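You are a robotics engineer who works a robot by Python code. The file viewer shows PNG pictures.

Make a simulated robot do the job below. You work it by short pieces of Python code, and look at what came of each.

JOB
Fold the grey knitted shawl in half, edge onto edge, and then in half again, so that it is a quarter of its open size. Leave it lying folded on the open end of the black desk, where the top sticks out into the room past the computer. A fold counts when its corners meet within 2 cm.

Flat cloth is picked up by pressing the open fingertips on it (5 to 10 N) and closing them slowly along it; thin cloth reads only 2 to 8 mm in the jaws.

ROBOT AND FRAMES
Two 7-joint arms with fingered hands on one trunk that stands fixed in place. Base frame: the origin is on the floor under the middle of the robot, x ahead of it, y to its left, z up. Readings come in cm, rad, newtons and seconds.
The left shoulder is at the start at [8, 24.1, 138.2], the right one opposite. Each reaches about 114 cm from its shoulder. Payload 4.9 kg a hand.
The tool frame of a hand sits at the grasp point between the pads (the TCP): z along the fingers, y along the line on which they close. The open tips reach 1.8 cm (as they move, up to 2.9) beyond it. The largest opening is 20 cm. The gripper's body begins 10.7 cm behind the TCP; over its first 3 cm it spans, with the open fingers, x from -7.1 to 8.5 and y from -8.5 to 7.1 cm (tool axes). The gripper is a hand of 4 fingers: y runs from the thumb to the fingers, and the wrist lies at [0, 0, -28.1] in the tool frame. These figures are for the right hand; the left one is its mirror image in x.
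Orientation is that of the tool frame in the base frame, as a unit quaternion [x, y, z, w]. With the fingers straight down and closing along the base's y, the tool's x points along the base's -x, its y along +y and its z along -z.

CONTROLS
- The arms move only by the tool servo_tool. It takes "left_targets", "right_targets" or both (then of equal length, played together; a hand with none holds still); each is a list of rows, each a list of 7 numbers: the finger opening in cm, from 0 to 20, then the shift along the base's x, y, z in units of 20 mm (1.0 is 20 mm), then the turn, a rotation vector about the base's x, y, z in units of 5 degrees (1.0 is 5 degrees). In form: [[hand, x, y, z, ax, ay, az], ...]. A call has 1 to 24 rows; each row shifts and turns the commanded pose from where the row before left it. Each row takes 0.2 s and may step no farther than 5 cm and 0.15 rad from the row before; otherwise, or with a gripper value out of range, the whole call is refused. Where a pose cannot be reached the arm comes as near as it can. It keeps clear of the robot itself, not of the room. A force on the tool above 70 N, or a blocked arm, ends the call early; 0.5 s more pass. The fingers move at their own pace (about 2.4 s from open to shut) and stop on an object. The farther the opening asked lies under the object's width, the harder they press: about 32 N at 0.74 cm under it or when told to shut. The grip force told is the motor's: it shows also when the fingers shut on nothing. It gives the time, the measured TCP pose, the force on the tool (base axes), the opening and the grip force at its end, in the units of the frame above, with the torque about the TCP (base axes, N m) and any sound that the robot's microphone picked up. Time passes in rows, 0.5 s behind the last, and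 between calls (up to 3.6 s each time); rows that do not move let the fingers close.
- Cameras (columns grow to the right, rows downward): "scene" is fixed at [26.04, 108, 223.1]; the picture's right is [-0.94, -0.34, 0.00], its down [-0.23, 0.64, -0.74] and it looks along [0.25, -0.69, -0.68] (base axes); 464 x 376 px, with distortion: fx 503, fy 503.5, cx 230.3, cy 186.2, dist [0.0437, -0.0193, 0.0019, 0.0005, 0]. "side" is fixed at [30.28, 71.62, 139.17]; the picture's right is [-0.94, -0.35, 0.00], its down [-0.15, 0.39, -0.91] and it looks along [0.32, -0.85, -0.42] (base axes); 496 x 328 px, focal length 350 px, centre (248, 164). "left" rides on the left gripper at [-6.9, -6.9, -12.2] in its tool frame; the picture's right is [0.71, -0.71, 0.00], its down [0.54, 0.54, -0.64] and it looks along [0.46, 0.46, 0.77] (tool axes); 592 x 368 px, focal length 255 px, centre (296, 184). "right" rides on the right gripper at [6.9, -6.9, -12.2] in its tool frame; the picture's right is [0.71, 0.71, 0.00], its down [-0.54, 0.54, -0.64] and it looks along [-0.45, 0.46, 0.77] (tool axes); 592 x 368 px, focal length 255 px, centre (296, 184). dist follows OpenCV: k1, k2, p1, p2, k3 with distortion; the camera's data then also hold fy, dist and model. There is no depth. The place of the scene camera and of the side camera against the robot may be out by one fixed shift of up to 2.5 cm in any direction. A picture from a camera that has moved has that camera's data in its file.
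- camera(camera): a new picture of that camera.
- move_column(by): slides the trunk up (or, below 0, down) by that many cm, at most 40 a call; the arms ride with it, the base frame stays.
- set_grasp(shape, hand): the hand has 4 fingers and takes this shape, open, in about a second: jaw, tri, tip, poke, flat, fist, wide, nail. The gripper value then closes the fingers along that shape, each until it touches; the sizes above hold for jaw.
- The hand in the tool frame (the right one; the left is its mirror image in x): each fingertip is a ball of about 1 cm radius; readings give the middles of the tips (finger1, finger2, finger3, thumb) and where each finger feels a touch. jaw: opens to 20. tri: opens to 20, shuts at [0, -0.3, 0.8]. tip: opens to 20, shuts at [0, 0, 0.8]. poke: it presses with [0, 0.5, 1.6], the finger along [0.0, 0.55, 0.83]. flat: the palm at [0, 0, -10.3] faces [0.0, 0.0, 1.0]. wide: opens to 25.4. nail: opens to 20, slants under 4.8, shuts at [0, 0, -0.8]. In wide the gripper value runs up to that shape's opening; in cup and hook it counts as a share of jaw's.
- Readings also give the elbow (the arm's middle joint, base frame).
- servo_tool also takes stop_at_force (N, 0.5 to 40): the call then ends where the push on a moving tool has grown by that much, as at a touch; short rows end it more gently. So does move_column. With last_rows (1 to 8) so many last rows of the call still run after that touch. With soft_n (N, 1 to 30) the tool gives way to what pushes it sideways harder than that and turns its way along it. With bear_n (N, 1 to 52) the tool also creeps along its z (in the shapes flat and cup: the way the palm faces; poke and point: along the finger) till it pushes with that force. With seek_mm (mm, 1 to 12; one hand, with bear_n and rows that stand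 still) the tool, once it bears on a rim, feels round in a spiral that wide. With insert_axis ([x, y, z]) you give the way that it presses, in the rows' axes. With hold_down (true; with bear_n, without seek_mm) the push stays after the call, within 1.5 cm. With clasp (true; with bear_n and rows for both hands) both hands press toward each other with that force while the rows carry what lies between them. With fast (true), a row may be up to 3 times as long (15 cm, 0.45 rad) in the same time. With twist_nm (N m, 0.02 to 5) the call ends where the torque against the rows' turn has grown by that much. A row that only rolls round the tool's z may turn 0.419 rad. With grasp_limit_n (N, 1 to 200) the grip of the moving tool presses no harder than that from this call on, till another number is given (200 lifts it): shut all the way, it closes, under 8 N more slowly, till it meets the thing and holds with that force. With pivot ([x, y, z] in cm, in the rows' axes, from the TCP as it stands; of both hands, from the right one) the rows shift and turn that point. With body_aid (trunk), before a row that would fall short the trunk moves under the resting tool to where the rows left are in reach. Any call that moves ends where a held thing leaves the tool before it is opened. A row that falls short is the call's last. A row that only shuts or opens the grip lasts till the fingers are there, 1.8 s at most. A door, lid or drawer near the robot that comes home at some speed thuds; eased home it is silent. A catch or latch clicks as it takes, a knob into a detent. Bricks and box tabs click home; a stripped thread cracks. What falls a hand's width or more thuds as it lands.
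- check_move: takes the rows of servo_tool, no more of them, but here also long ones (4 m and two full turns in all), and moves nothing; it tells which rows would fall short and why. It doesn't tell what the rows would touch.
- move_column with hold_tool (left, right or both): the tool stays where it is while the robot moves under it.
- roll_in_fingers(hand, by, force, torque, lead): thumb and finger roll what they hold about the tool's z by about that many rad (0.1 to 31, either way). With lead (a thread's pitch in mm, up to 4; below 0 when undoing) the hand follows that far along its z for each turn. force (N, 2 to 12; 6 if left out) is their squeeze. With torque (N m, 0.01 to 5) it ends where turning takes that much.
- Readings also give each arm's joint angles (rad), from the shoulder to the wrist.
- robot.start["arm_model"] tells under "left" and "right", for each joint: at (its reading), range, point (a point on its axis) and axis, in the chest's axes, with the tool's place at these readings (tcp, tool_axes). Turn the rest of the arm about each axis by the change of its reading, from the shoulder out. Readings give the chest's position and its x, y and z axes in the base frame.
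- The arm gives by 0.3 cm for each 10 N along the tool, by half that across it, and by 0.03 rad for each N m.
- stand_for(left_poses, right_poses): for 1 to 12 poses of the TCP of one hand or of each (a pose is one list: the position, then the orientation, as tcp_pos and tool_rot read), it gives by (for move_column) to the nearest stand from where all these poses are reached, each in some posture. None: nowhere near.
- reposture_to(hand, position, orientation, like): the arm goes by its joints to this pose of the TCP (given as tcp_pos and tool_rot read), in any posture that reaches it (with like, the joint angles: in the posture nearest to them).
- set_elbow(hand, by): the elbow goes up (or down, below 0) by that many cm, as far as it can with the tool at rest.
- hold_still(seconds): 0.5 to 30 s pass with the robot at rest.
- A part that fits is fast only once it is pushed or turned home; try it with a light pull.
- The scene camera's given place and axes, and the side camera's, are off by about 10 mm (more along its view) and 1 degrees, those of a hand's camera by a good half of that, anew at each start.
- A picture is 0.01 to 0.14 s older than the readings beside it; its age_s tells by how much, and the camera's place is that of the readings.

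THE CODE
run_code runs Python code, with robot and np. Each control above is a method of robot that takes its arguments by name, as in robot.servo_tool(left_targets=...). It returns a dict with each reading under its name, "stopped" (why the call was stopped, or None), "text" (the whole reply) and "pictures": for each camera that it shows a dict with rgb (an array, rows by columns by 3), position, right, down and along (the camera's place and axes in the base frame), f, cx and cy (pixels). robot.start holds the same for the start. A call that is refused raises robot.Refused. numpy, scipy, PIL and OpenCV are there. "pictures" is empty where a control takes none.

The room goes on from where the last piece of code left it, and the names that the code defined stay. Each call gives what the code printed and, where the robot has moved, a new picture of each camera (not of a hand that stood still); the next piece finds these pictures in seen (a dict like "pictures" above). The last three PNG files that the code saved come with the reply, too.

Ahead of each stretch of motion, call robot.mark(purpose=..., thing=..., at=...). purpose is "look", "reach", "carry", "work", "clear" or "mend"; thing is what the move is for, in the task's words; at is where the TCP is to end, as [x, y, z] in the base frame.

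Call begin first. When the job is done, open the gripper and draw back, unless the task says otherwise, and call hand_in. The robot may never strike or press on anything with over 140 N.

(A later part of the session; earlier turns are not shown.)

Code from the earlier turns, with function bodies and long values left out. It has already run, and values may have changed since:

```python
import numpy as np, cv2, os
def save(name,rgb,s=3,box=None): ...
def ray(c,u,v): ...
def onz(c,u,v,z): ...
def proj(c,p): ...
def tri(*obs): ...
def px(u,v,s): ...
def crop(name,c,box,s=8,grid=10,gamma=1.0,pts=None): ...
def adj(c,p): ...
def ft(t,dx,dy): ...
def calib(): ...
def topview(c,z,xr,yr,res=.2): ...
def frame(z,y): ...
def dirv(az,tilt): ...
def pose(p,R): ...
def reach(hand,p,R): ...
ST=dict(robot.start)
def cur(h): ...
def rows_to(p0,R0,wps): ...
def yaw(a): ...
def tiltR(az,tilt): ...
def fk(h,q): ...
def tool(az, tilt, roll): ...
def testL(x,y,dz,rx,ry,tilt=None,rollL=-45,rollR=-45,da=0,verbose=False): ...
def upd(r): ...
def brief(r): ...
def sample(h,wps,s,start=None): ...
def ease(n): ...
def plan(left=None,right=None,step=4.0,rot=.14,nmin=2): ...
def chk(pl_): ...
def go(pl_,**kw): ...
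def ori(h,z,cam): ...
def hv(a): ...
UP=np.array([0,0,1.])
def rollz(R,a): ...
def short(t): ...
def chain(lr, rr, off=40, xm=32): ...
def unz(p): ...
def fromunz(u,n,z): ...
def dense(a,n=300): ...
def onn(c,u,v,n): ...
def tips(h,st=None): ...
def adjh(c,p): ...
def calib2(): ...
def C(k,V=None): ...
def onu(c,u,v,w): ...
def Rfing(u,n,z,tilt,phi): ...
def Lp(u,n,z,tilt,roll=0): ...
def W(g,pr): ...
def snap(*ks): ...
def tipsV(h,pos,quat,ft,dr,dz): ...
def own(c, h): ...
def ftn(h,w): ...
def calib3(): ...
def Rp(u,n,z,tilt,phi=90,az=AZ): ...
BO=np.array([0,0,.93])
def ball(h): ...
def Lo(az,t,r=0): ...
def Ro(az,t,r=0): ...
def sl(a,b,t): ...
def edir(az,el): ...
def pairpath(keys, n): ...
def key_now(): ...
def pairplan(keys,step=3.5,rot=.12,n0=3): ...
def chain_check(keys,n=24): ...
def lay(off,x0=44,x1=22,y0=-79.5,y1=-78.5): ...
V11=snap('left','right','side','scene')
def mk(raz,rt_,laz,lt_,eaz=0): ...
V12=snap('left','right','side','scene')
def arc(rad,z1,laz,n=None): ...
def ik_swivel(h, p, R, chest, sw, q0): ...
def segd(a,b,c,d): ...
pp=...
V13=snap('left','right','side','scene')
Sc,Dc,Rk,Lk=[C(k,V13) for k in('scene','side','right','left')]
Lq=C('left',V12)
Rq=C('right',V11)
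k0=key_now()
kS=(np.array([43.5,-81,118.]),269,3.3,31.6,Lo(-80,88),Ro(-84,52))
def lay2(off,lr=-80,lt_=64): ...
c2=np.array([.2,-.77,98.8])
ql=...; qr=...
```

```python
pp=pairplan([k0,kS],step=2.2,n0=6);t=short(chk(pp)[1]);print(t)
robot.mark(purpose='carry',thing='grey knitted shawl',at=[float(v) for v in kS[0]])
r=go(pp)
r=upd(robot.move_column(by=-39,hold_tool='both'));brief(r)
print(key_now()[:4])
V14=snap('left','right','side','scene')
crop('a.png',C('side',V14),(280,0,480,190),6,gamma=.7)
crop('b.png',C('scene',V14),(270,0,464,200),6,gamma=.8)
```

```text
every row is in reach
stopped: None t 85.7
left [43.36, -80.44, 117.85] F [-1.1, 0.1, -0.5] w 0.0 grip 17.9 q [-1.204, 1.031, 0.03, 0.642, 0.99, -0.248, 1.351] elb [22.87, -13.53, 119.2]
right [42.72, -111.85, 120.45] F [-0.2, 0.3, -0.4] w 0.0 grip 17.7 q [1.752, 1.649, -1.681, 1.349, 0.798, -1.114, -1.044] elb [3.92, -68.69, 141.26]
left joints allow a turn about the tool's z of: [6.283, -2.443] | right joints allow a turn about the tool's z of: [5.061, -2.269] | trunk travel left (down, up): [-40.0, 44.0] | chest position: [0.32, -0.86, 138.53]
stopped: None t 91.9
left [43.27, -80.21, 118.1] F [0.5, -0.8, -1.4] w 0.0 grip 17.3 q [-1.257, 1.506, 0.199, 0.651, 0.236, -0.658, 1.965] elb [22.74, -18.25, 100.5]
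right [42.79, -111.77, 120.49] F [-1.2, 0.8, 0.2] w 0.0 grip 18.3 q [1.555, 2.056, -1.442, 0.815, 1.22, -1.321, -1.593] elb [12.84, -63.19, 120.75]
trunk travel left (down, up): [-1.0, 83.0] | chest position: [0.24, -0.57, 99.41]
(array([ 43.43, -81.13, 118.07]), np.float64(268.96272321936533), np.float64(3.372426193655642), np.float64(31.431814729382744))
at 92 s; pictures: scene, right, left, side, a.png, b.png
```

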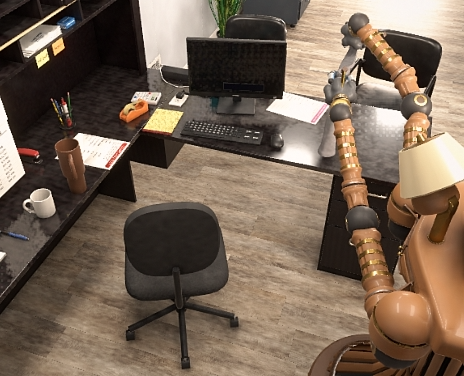

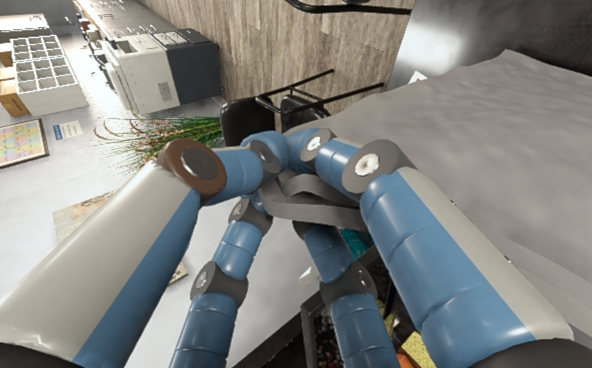

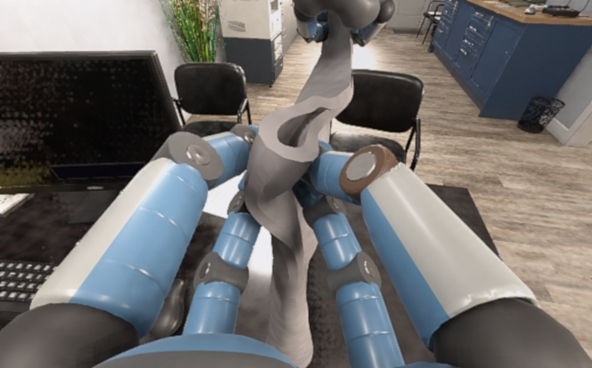

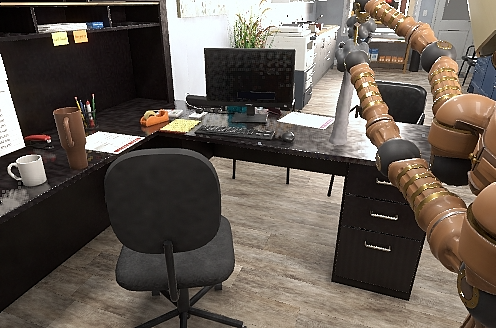

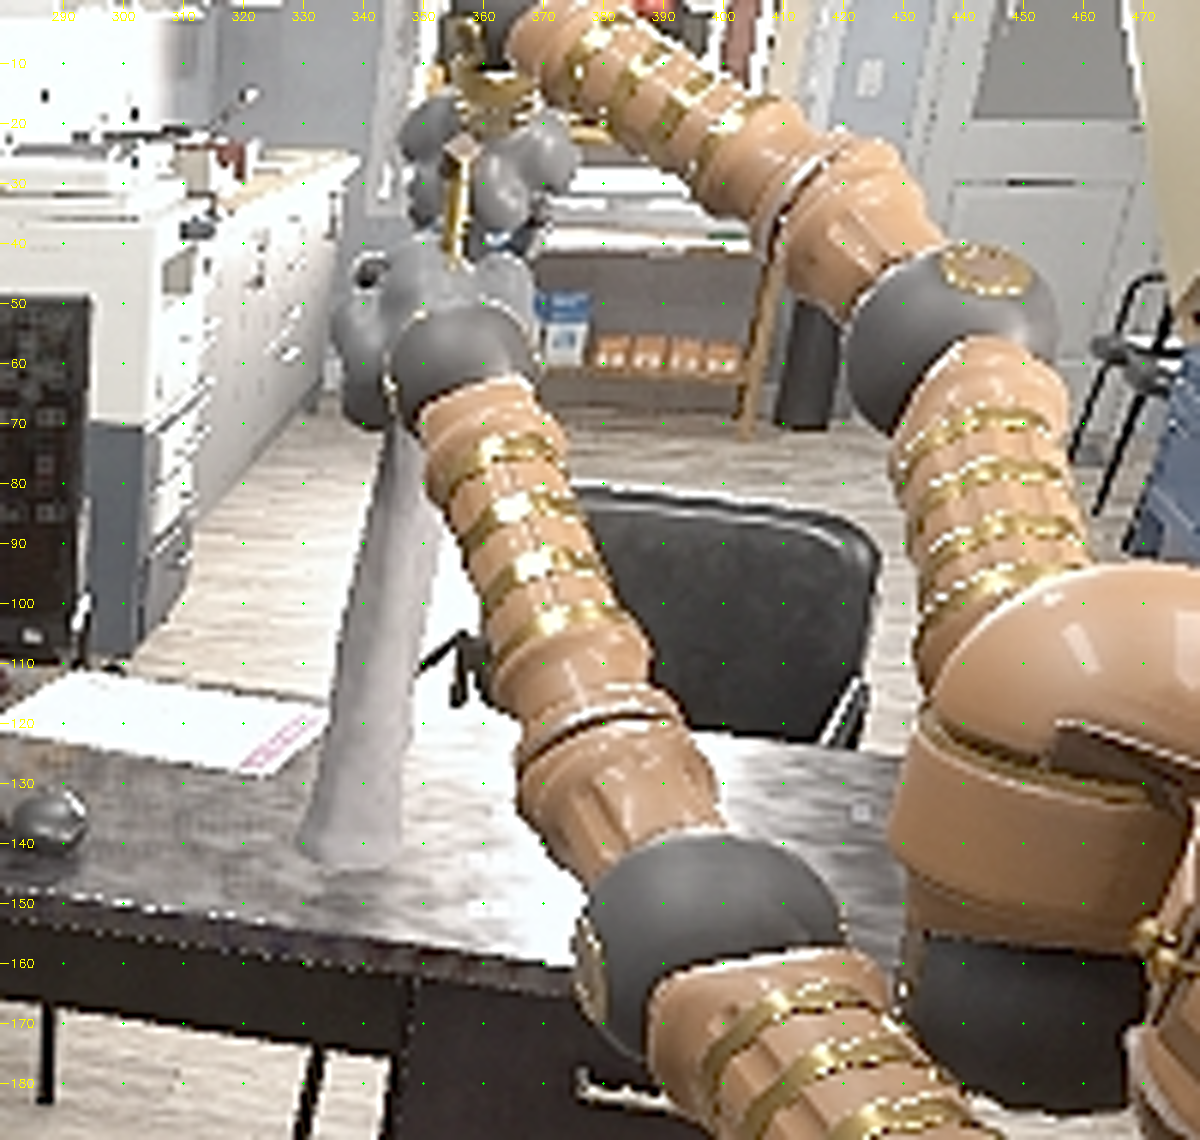

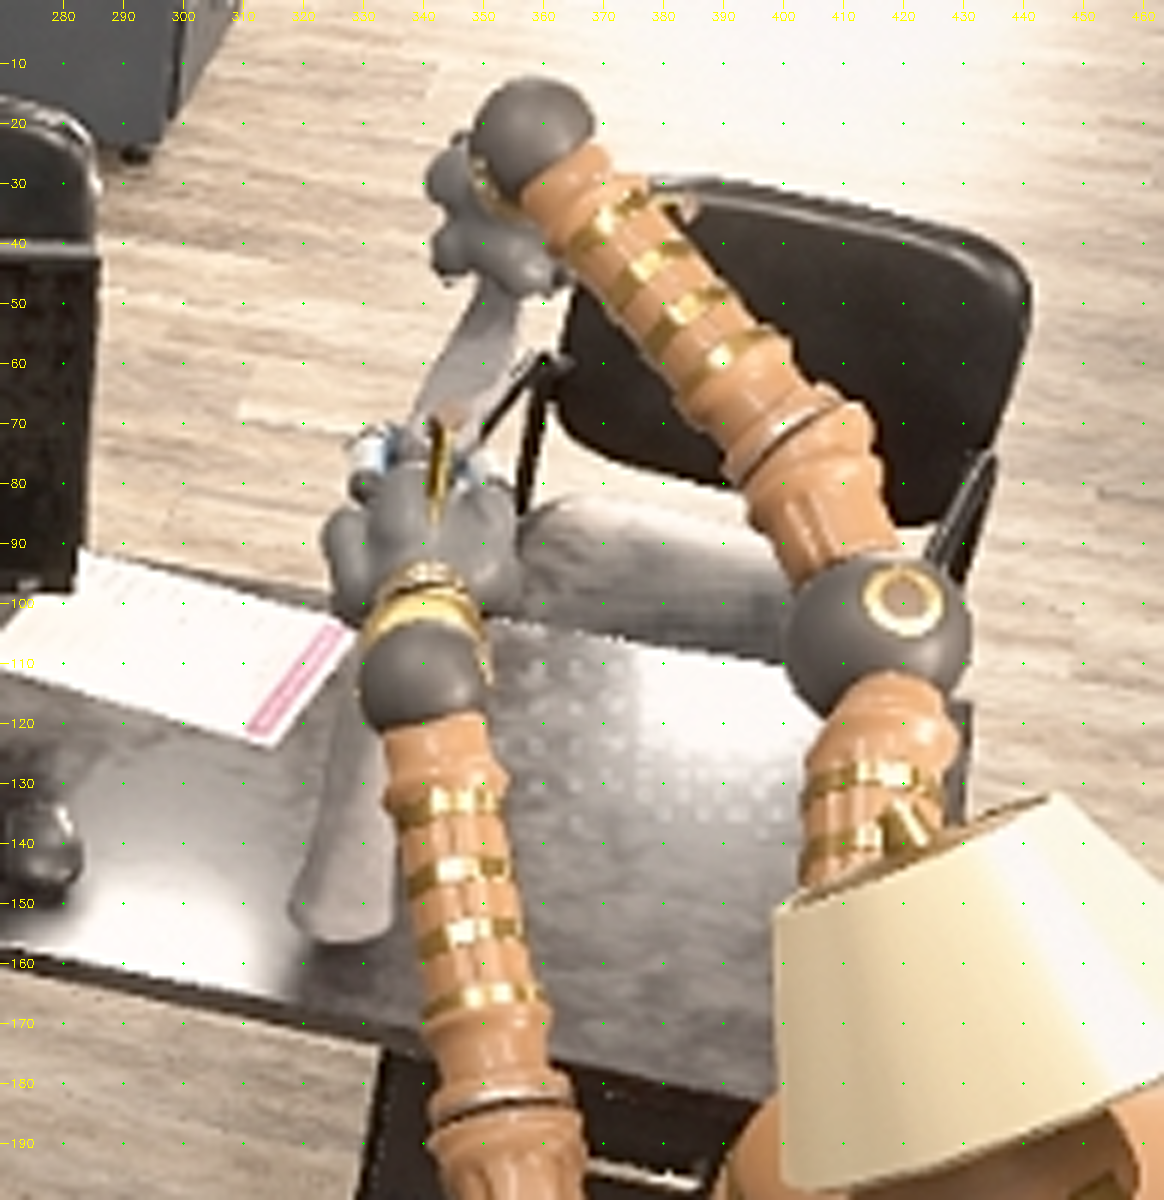

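```python
k0=key_now()
keys=[k0,(np.array([42.3,-81,114.6]),269,3.3,31.6,Lo(-82,87),Ro(-85,50)),(np.array([38,-81,112.2]),269.3,3.3,31.6,Lo(-86,86),Ro(-86,48)),(np.array([32.5,-81,107.5]),269.6,3.3,31.7,Lo(-93,84),Ro(-87,45)),
(np.array([26,-81,101.]),270,3.3,31.7,Lo(-101,82),Ro(-88,42)),(np.array([20,-81,95.2]),270,3.3,31.8,Lo(-108,80),Ro(-90,40))]
pp=pairplan(keys,step=2.2);t=short(chk(pp)[1]);print(len(pp['left_targets']),t)
if t.startswith('every'):
    robot.mark(purpose='work',thing='grey knitted shawl',at=[20,-81,95.2])
    r=go(pp)
    print(key_now()[:4])
    V15=snap('left','right','side','scene')
    crop('a.png',C('side',V15),(310,60,450,180),9,gamma=.8)
    crop('b.png',C('scene',V15),(300,60,440,190),9,gamma=.9)
    save('c.png',np.vstack([V15['left']['rgb'],V15['right']['rgb']]),2)
```

```text
24 every row is in reach
stopped: None t 97.9
left [20.11, -79.87, 95.28] F [0.7, -0.6, -0.3] w 0.0 grip 17.9 q [-1.37, 1.126, 0.131, 0.974, 0.689, -0.922, 1.648] elb [16.95, -17.19, 83.52]
right [19.69, -112.21, 97.66] F [-0.3, 0.2, -1.4] w 0.0 grip 17.5 q [1.873, 1.44, -0.836, 1.306, 0.688, -1.684, -1.731] elb [-2.22, -67.69, 95.92]
left joints allow a turn about the tool's z of: [5.061, -1.571] | right joints allow a turn about the tool's z of: [2.443, -1.222] | trunk travel left (down, up): [-1.0, 83.0] | chest position: [0.2, -0.63, 98.93]
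(array([ 19.83, -80.74,  95.12]), np.float64(269.75120957383444), np.float64(3.2625848123095738), np.float64(32.11785194601649))
at 98 s; pictures: scene, right, left, side, a.png, b.png, c.png
```

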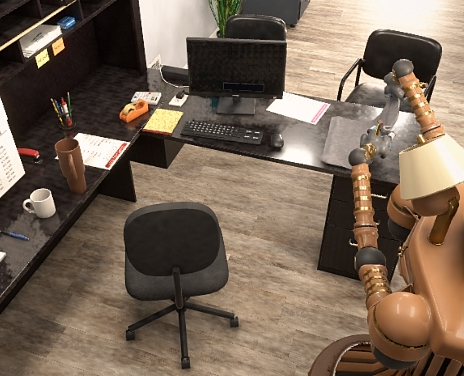

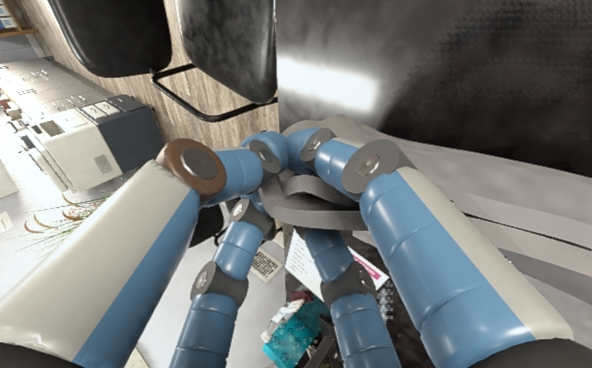

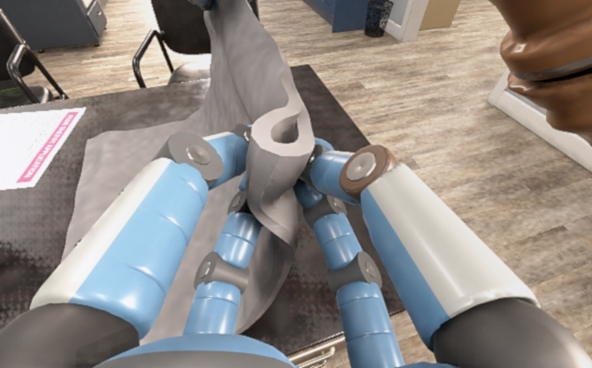

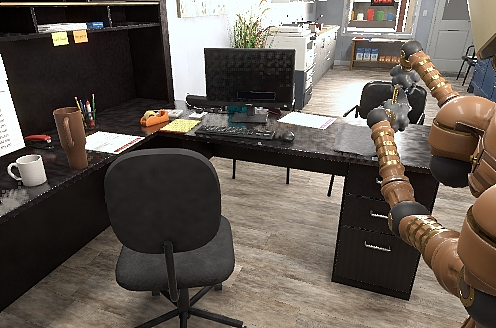

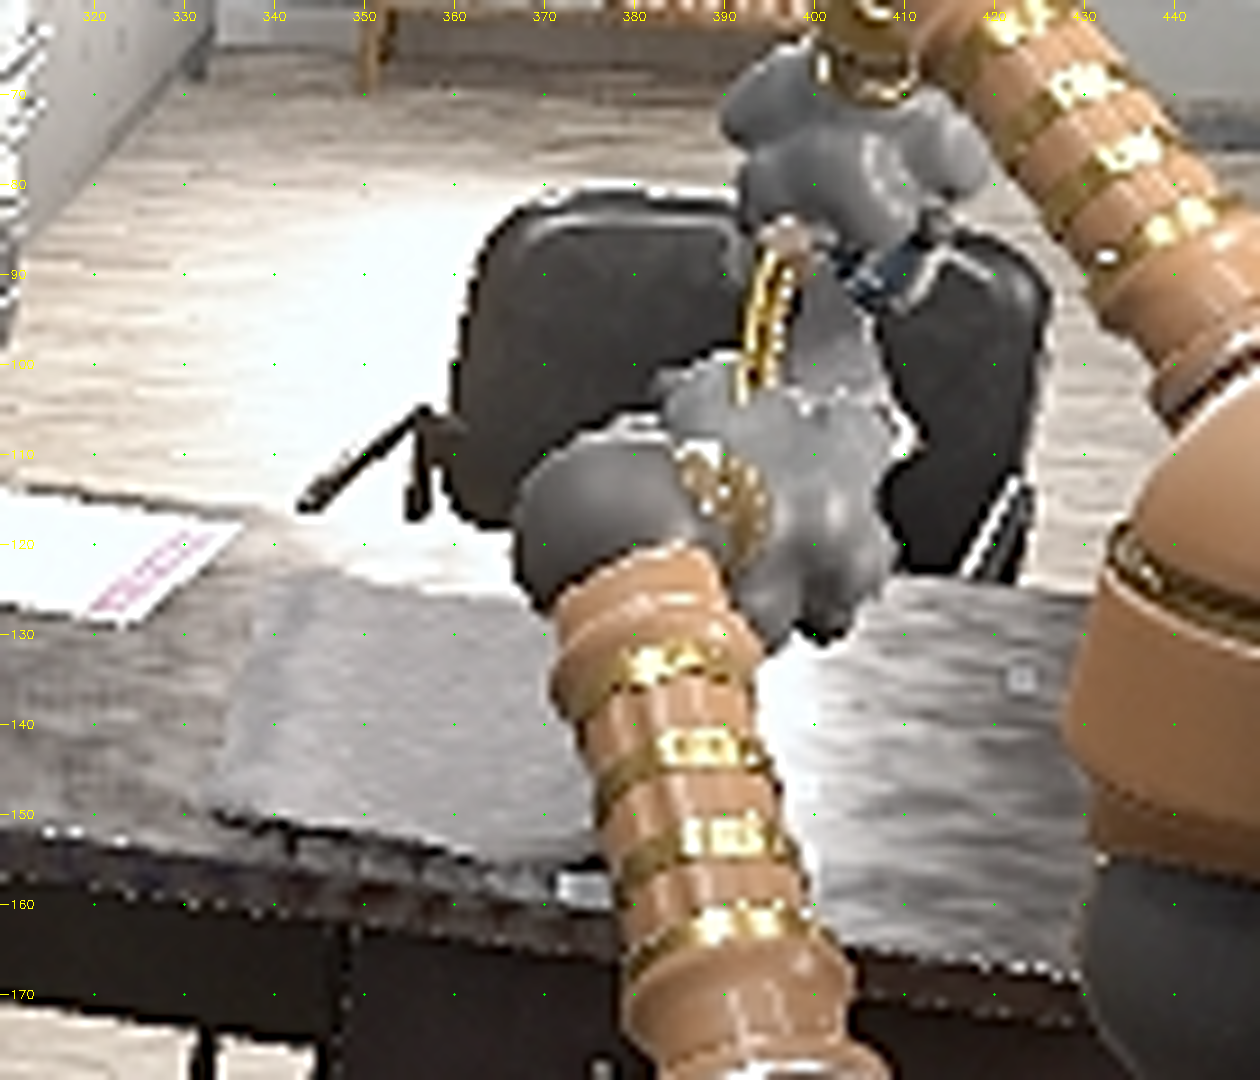

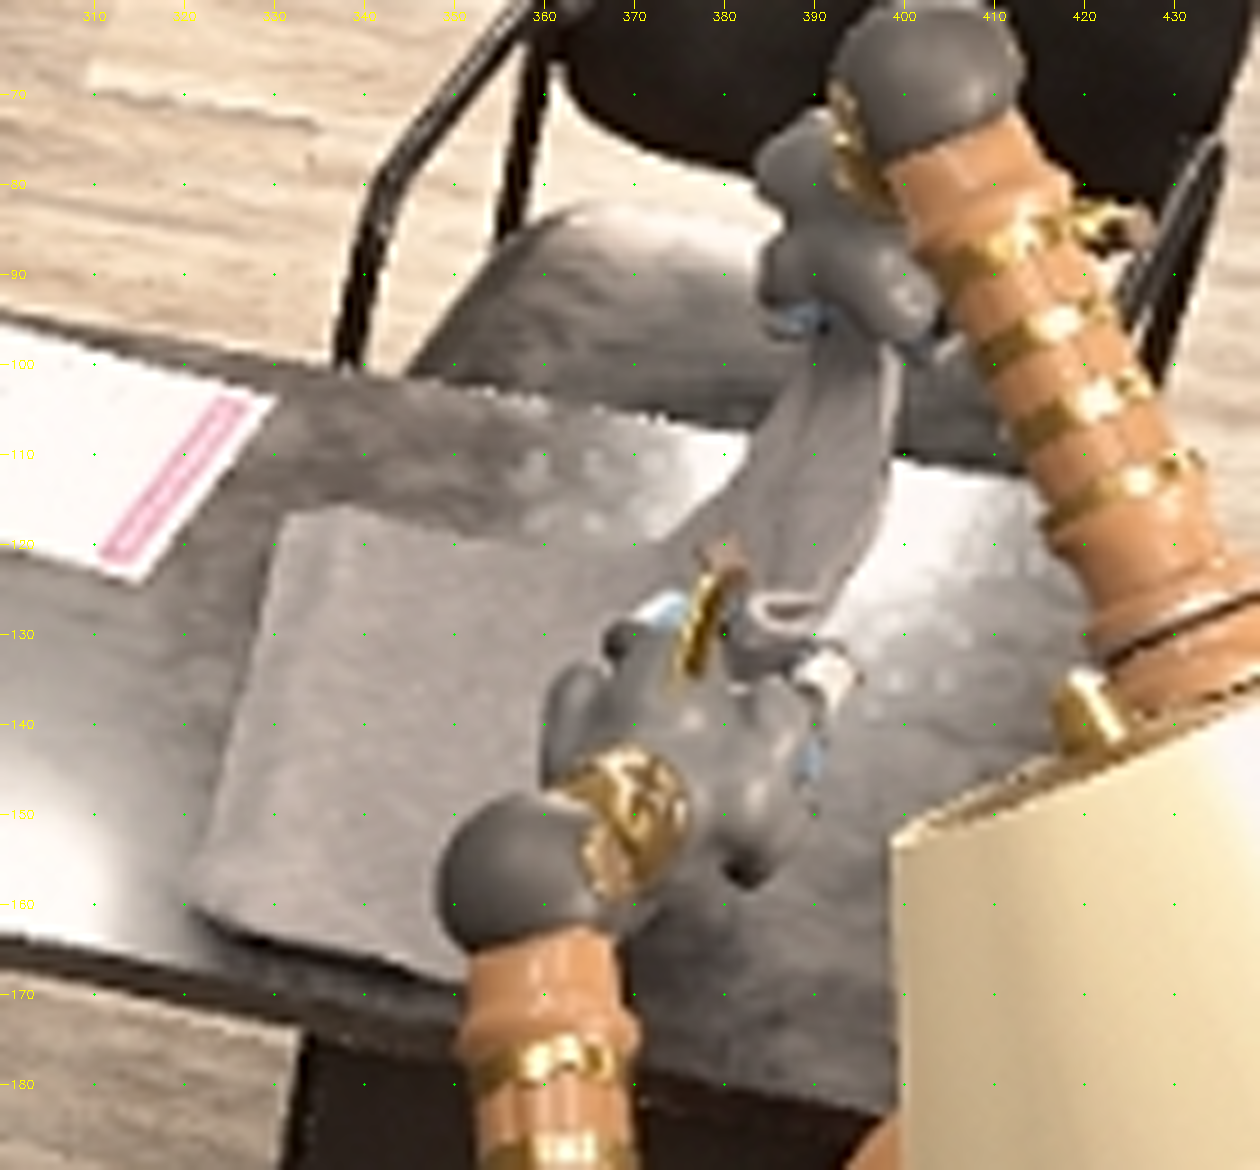

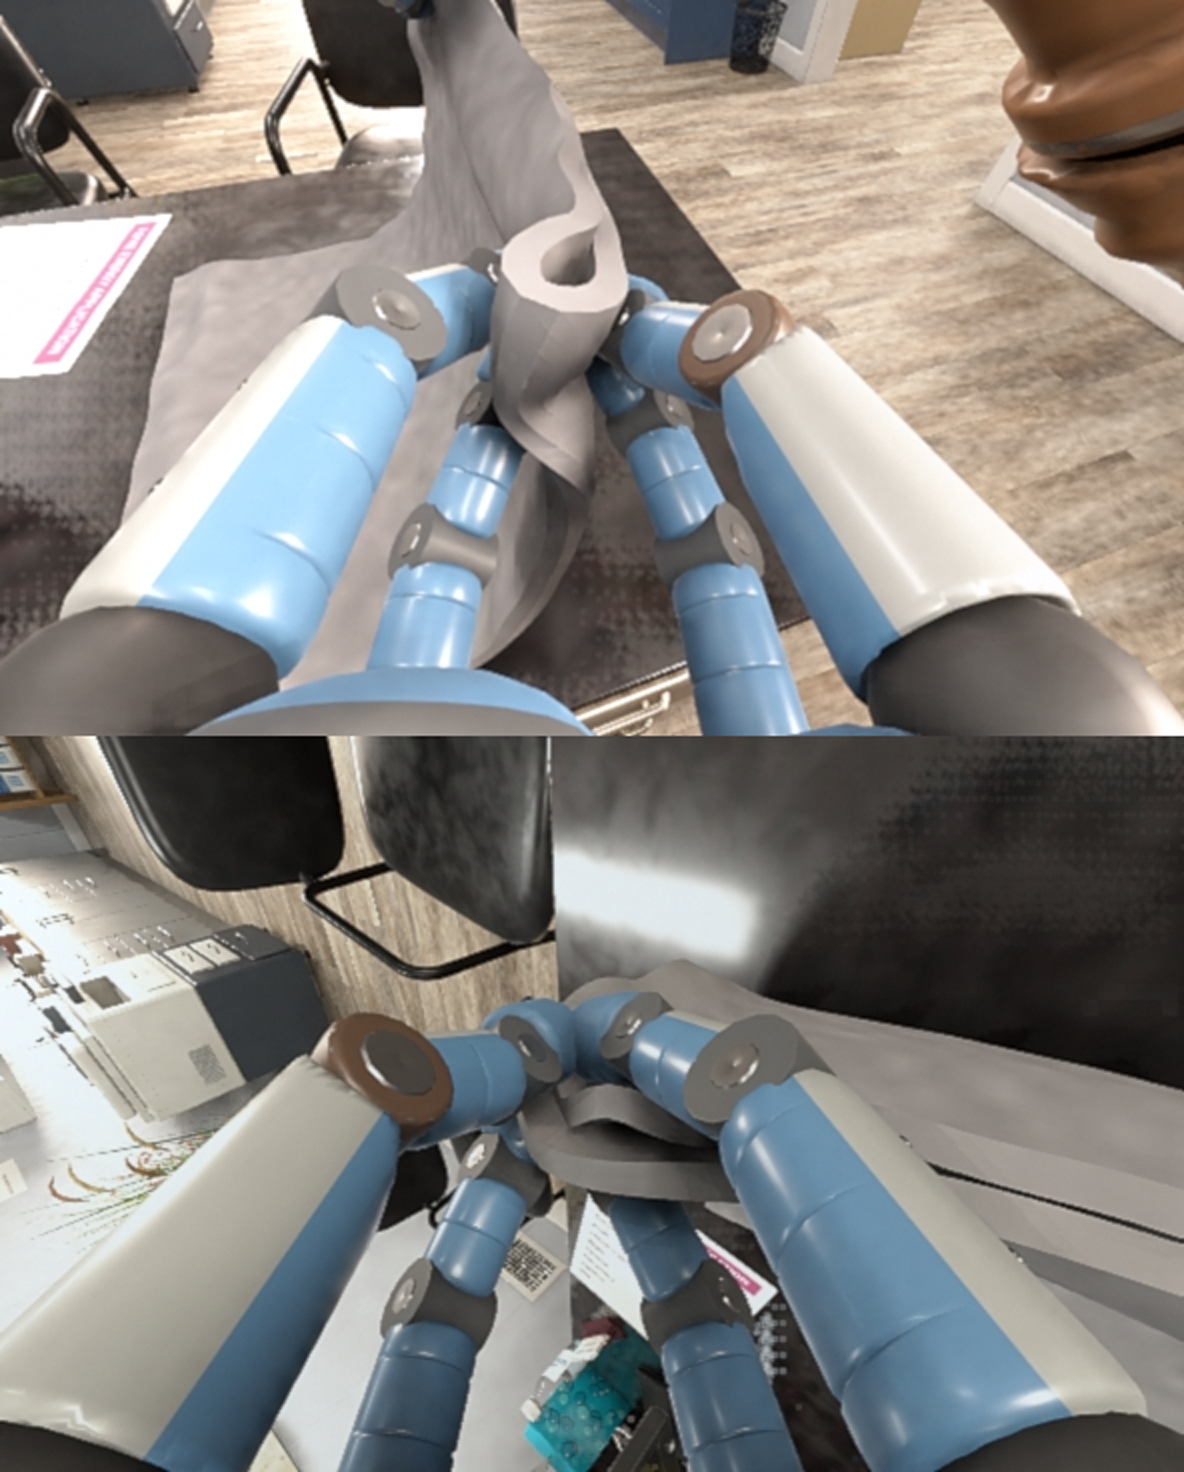

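```python
Sc,Dc,Rk,Lk=[C(k,V15) for k in('scene','side','right','left')]
def enh(name,c,box,s,lo=None,hi=None,grid=10,pts=None):
    rgb=c['rgb'].astype(np.float32);a=rgb[box[1]:box[3],box[0]:box[2]]
    lo=np.percentile(a,2) if lo is None else lo;hi=np.percentile(a,98) if hi is None else hi
    crop(name,np.clip((rgb-lo)/(hi-lo)*255,0,255).astype(np.uint8),box,s,grid,pts=pts)
enh('a.png',Lk,(50,110,190,270),8,60,220)
enh('b.png',Dc,(325,115,385,165),18,60,220,5)
enh('c.png',Sc,(312,108,372,175),16,90,210,5)
print('far corner',tri((Lk,87.5,139),(Sc,331.3,117),(Dc,341.5,123.5)))
for z in(76.3,77,78):print(z,onz(Lk,87.5,139,z),onz(Sc,331.3,117,z),onz(Lk,110,130,z),onz(Sc,339,116,z),'near',onz(Sc,320.5,160,z),onz(Dc,332.5,149,z))
```

```text
far corner (array([  46.6, -113.1,   78. ]), [0.56, 0.73, 0.71])
76.3 [  48.44 -116.73   76.3 ] [  47.34 -114.95   76.3 ] [  44.88 -118.42   76.3 ] [  43.78 -117.14   76.3 ] near [ 45.6  -78.04  76.3 ] [ 45.67 -78.98  76.3 ]
77 [  47.87 -115.66   77.  ] [  47.24 -113.86   77.  ] [  44.39 -117.31   77.  ] [  43.69 -116.05   77.  ] near [ 45.51 -77.13  77.  ] [ 45.49 -77.23  77.  ]
78 [  47.05 -114.12   78.  ] [  47.09 -112.32   78.  ] [  43.69 -115.72   78.  ] [  43.57 -114.49   78.  ] near [ 45.38 -75.84  78.  ] [ 45.25 -74.74  78.  ]
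at 98 s; pictures: a.png, b.png, c.png
```

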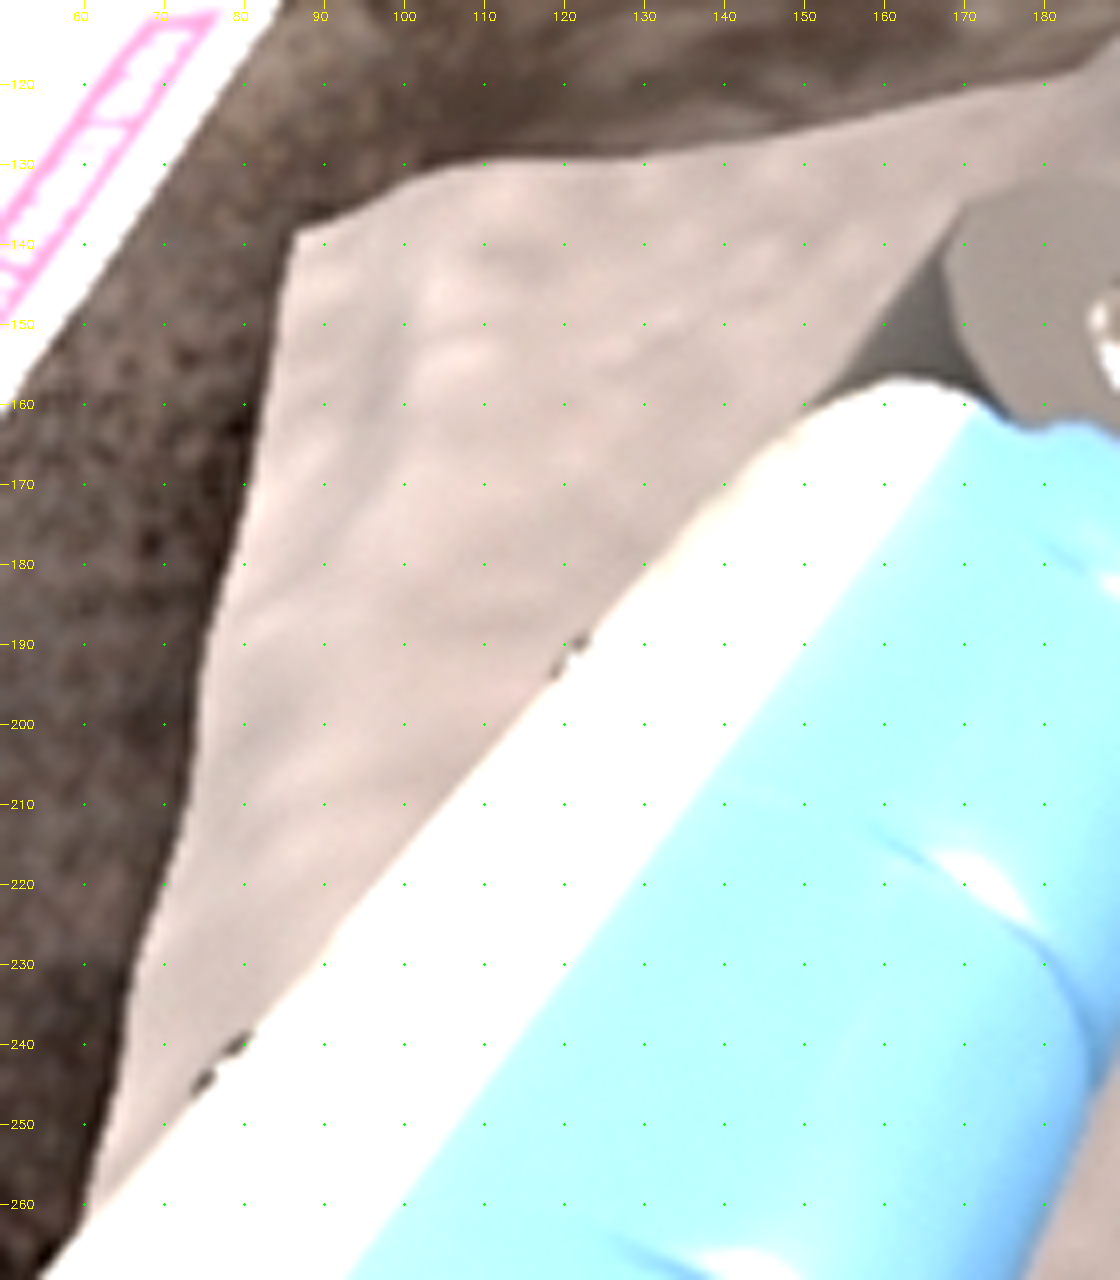

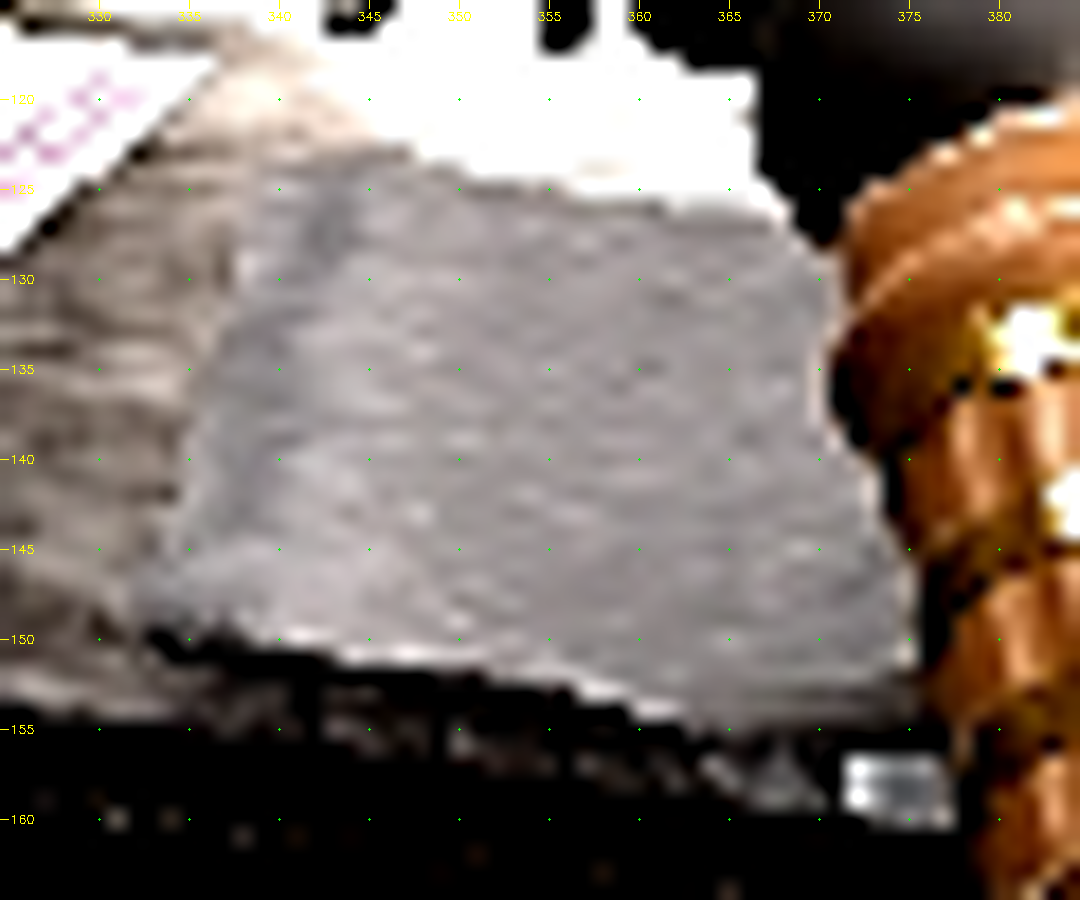

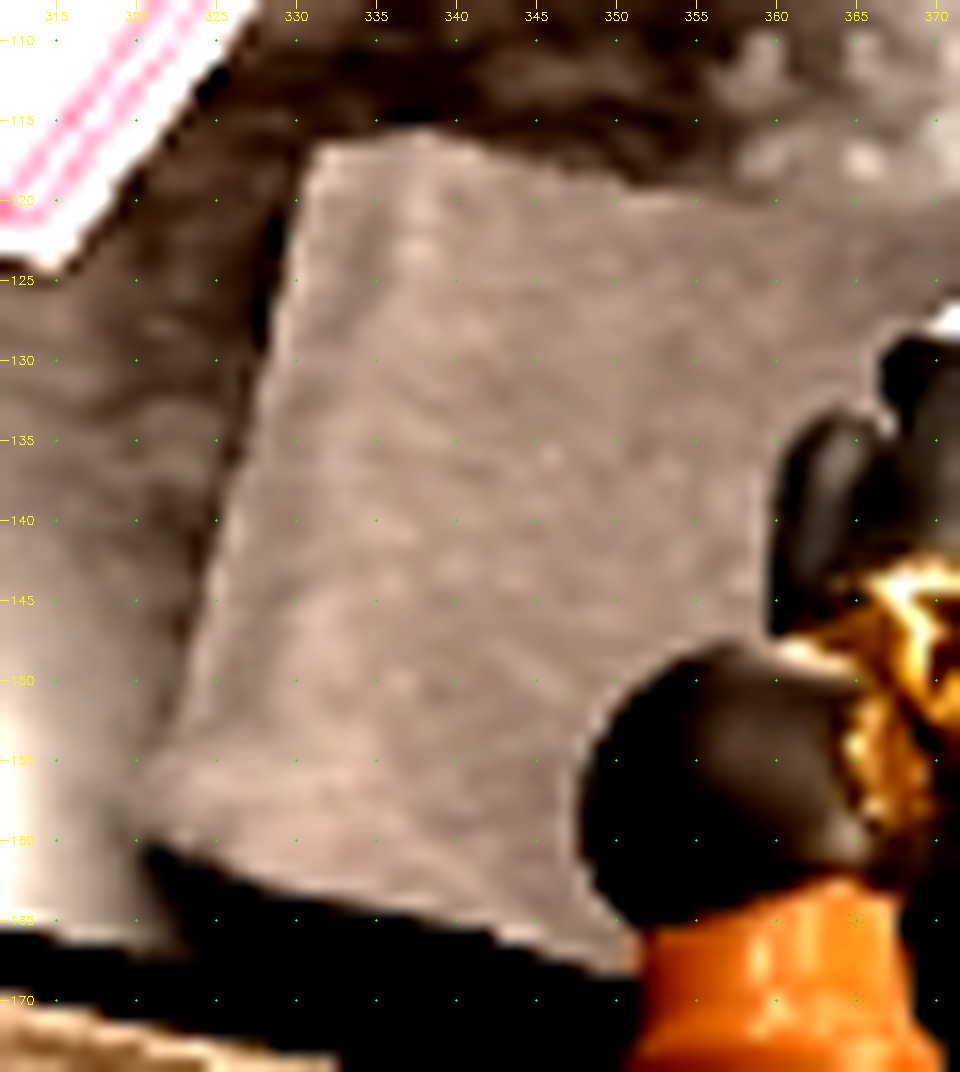

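```python
def ony(c,u,v,y):
    o,d=ray(c,u,v);return o+d*(y-o[1])/d[1]
def far_profile(c,cols,r0,r1,y):
    g=cv2.GaussianBlur(c['rgb'].astype(np.float32).mean(2),(0,0),.7);out=[]
    for u in cols:
        d=np.diff(g[r0:r1,u]);j=d.argmax();j=min(max(j,1),len(d)-2)
        v=r0+j+.5+.5*(d[j-1]-d[j+1])/(d[j-1]-2*d[j]+d[j+1]);out.append(np.r_[u,v,ony(c,u,v,y)])
    return np.array(out)
print(far_profile(Lk,range(88,186,4),112,146,-115.5))
print(far_profile(Sc,range(332,372,2),112,125,-114.5)[:,[0,1,2,4]])
k0=key_now()
for x,z,az in[(13,94,-120),(12,92,-125),(10,90,-130),(8,88,-135),(13,94,-128)]:
    keys=[k0,(np.array([x,-80.5,z]),270,3,31.8,Lo(az,78),Ro(-96,40))]
    print(x,z,az,chain_check(keys,10))
```

```text
[[  88.    138.1    47.62 -115.5    77.27]
 [  92.    136.69   46.89 -115.5    77.41]
 [  96.    134.84   46.12 -115.5    77.65]
 [ 100.    132.45   45.3  -115.5    77.99]
 [ 104.    130.91   44.56 -115.5    78.16]
 [ 108.    130.13   43.9  -115.5    78.18]
 [ 112.    129.53   43.25 -115.5    78.16]
 [ 116.    129.49   42.66 -115.5    78.04]
 [ 120.    129.51   42.06 -115.5    77.9 ]
 [ 124.    129.51   41.46 -115.5    77.76]
 [ 128.    129.46   40.84 -115.5    77.63]
 [ 132.    128.77   40.16 -115.5    77.63]
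 [ 136.    128.27   39.49 -115.5    77.59]
 [ 140.    127.55   38.8  -115.5    77.6 ]
 [ 144.    127.26   38.14 -115.5    77.52]
 [ 148.    126.34   37.43 -115.5    77.57]
 [ 152.    125.46   36.71 -115.5    77.61]
 [ 156.    124.57   35.99 -115.5    77.65]
 [ 160.    123.54   35.25 -115.5    77.72]
 [ 164.    122.52   34.52 -115.5    77.79]
 [ 168.    121.54   33.78 -115.5    77.86]
 [ 172.    120.54   33.03 -115.5    77.92]
 [ 176.    120.1    32.33 -115.5    77.88]
 [ 180.    119.51   31.61 -115.5    77.86]
 [ 184.    118.46   30.85 -115.5    77.94]]
[[332.   116.54  46.99  76.94]
 [334.   116.42  46.    77.22]
 [336.   115.77  45.07  77.81]
 [338.   115.6   44.1   78.12]
 [340.   116.21  43.06  77.98]
 [342.   116.68  42.04  77.91]
 [344.   117.24  41.01  77.79]
 [346.   117.7   40.    77.73]
 [348.   118.32  38.97  77.58]
 [350.   118.7   37.96  77.57]
 [352.   119.36  36.93  77.4 ]
 [354.   119.25  35.98  77.67]
 [356.   119.43  35.    77.77]
 [358.   116.68  34.31  79.56]
 [360.   115.89  33.43  80.22]
 [362.   115.19  32.55  80.82]
 [364.   115.47  31.58  80.86]
 [366.   116.54  30.52  80.46]
 [368.   116.88  29.55  80.46]
 [370.   114.66  28.84  81.92]]
13 94 -120 every row is in reach
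12 92 -125 every row is in reach
10 90 -130 every row is in reach
8 88 -135 left hand would fall short: row 9, 10 (row 9: the arm is stretched; short by 1.1 cm and 0.035 rad; no clear posture reaches the last pose from here; it does with the tool turned by [-0.07, -0.07, 0.506] rad about the base axes)
13 94 -128 every row is in reach
at 99 s; pictures: scene, side
```

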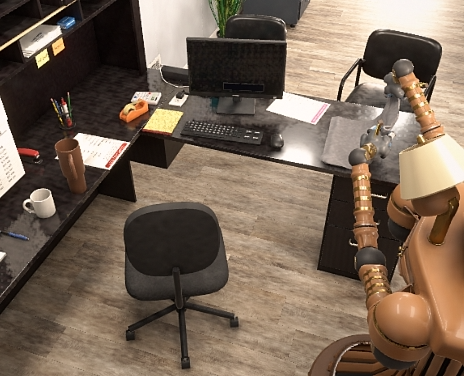

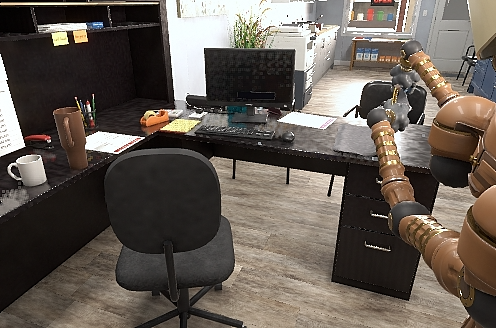

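```python
keys=[k0,(np.array([10.5,-80.7,95.5]),270,3.3,31.7,Lo(-124,80),Ro(-96,40))]
pp=pairplan(keys,step=1.4);t=short(chk(pp)[1]);print(len(pp['left_targets']),t)
if t.startswith('every'):
    robot.mark(purpose='work',thing='grey knitted shawl',at=[10.5,-80.7,95.5])
    r=go(pp)
    print(key_now()[:4])
    V16=snap('left','right','side','scene')
    Sc,Dc,Rk,Lk=[C(k,V16) for k in('scene','side','right','left')]
    enh('a.png',Dc,(325,105,415,170),13,40,220,5)
    enh('b.png',Sc,(312,100,402,180),13,70,220,5)
    save('c.png',np.vstack([V16['left']['rgb'],V16['right']['rgb']]),2)
```

```text
9 every row is in reach
stopped: None t 100.9
left [11.04, -80.4, 95.53] F [-0.2, -0.1, -0.2] w 0.0 grip 18.3 q [-1.382, 1.23, 0.103, 0.759, 0.955, -1.023, 1.403] elb [16.49, -18.78, 87.96]
right [10.83, -111.61, 98.1] F [0.1, -0.3, -0.8] w 0.0 grip 18.1 q [1.869, 1.325, -0.599, 1.358, 0.463, -1.808, -1.855] elb [-2.83, -67.11, 91.71]
left joints allow a turn about the tool's z of: [4.363, 0.0] | right joints allow a turn about the tool's z of: [0.175, -1.047] | trunk travel left (down, up): [-1.0, 83.0] | chest position: [0.14, -0.64, 99.16]
(array([ 10.53, -81.16,  95.37]), np.float64(270.4414197393195), np.float64(3.7231155005209278), np.float64(31.11097653098664))
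at 101 s; pictures: scene, right, left, side, a.png, b.png, c.png
```

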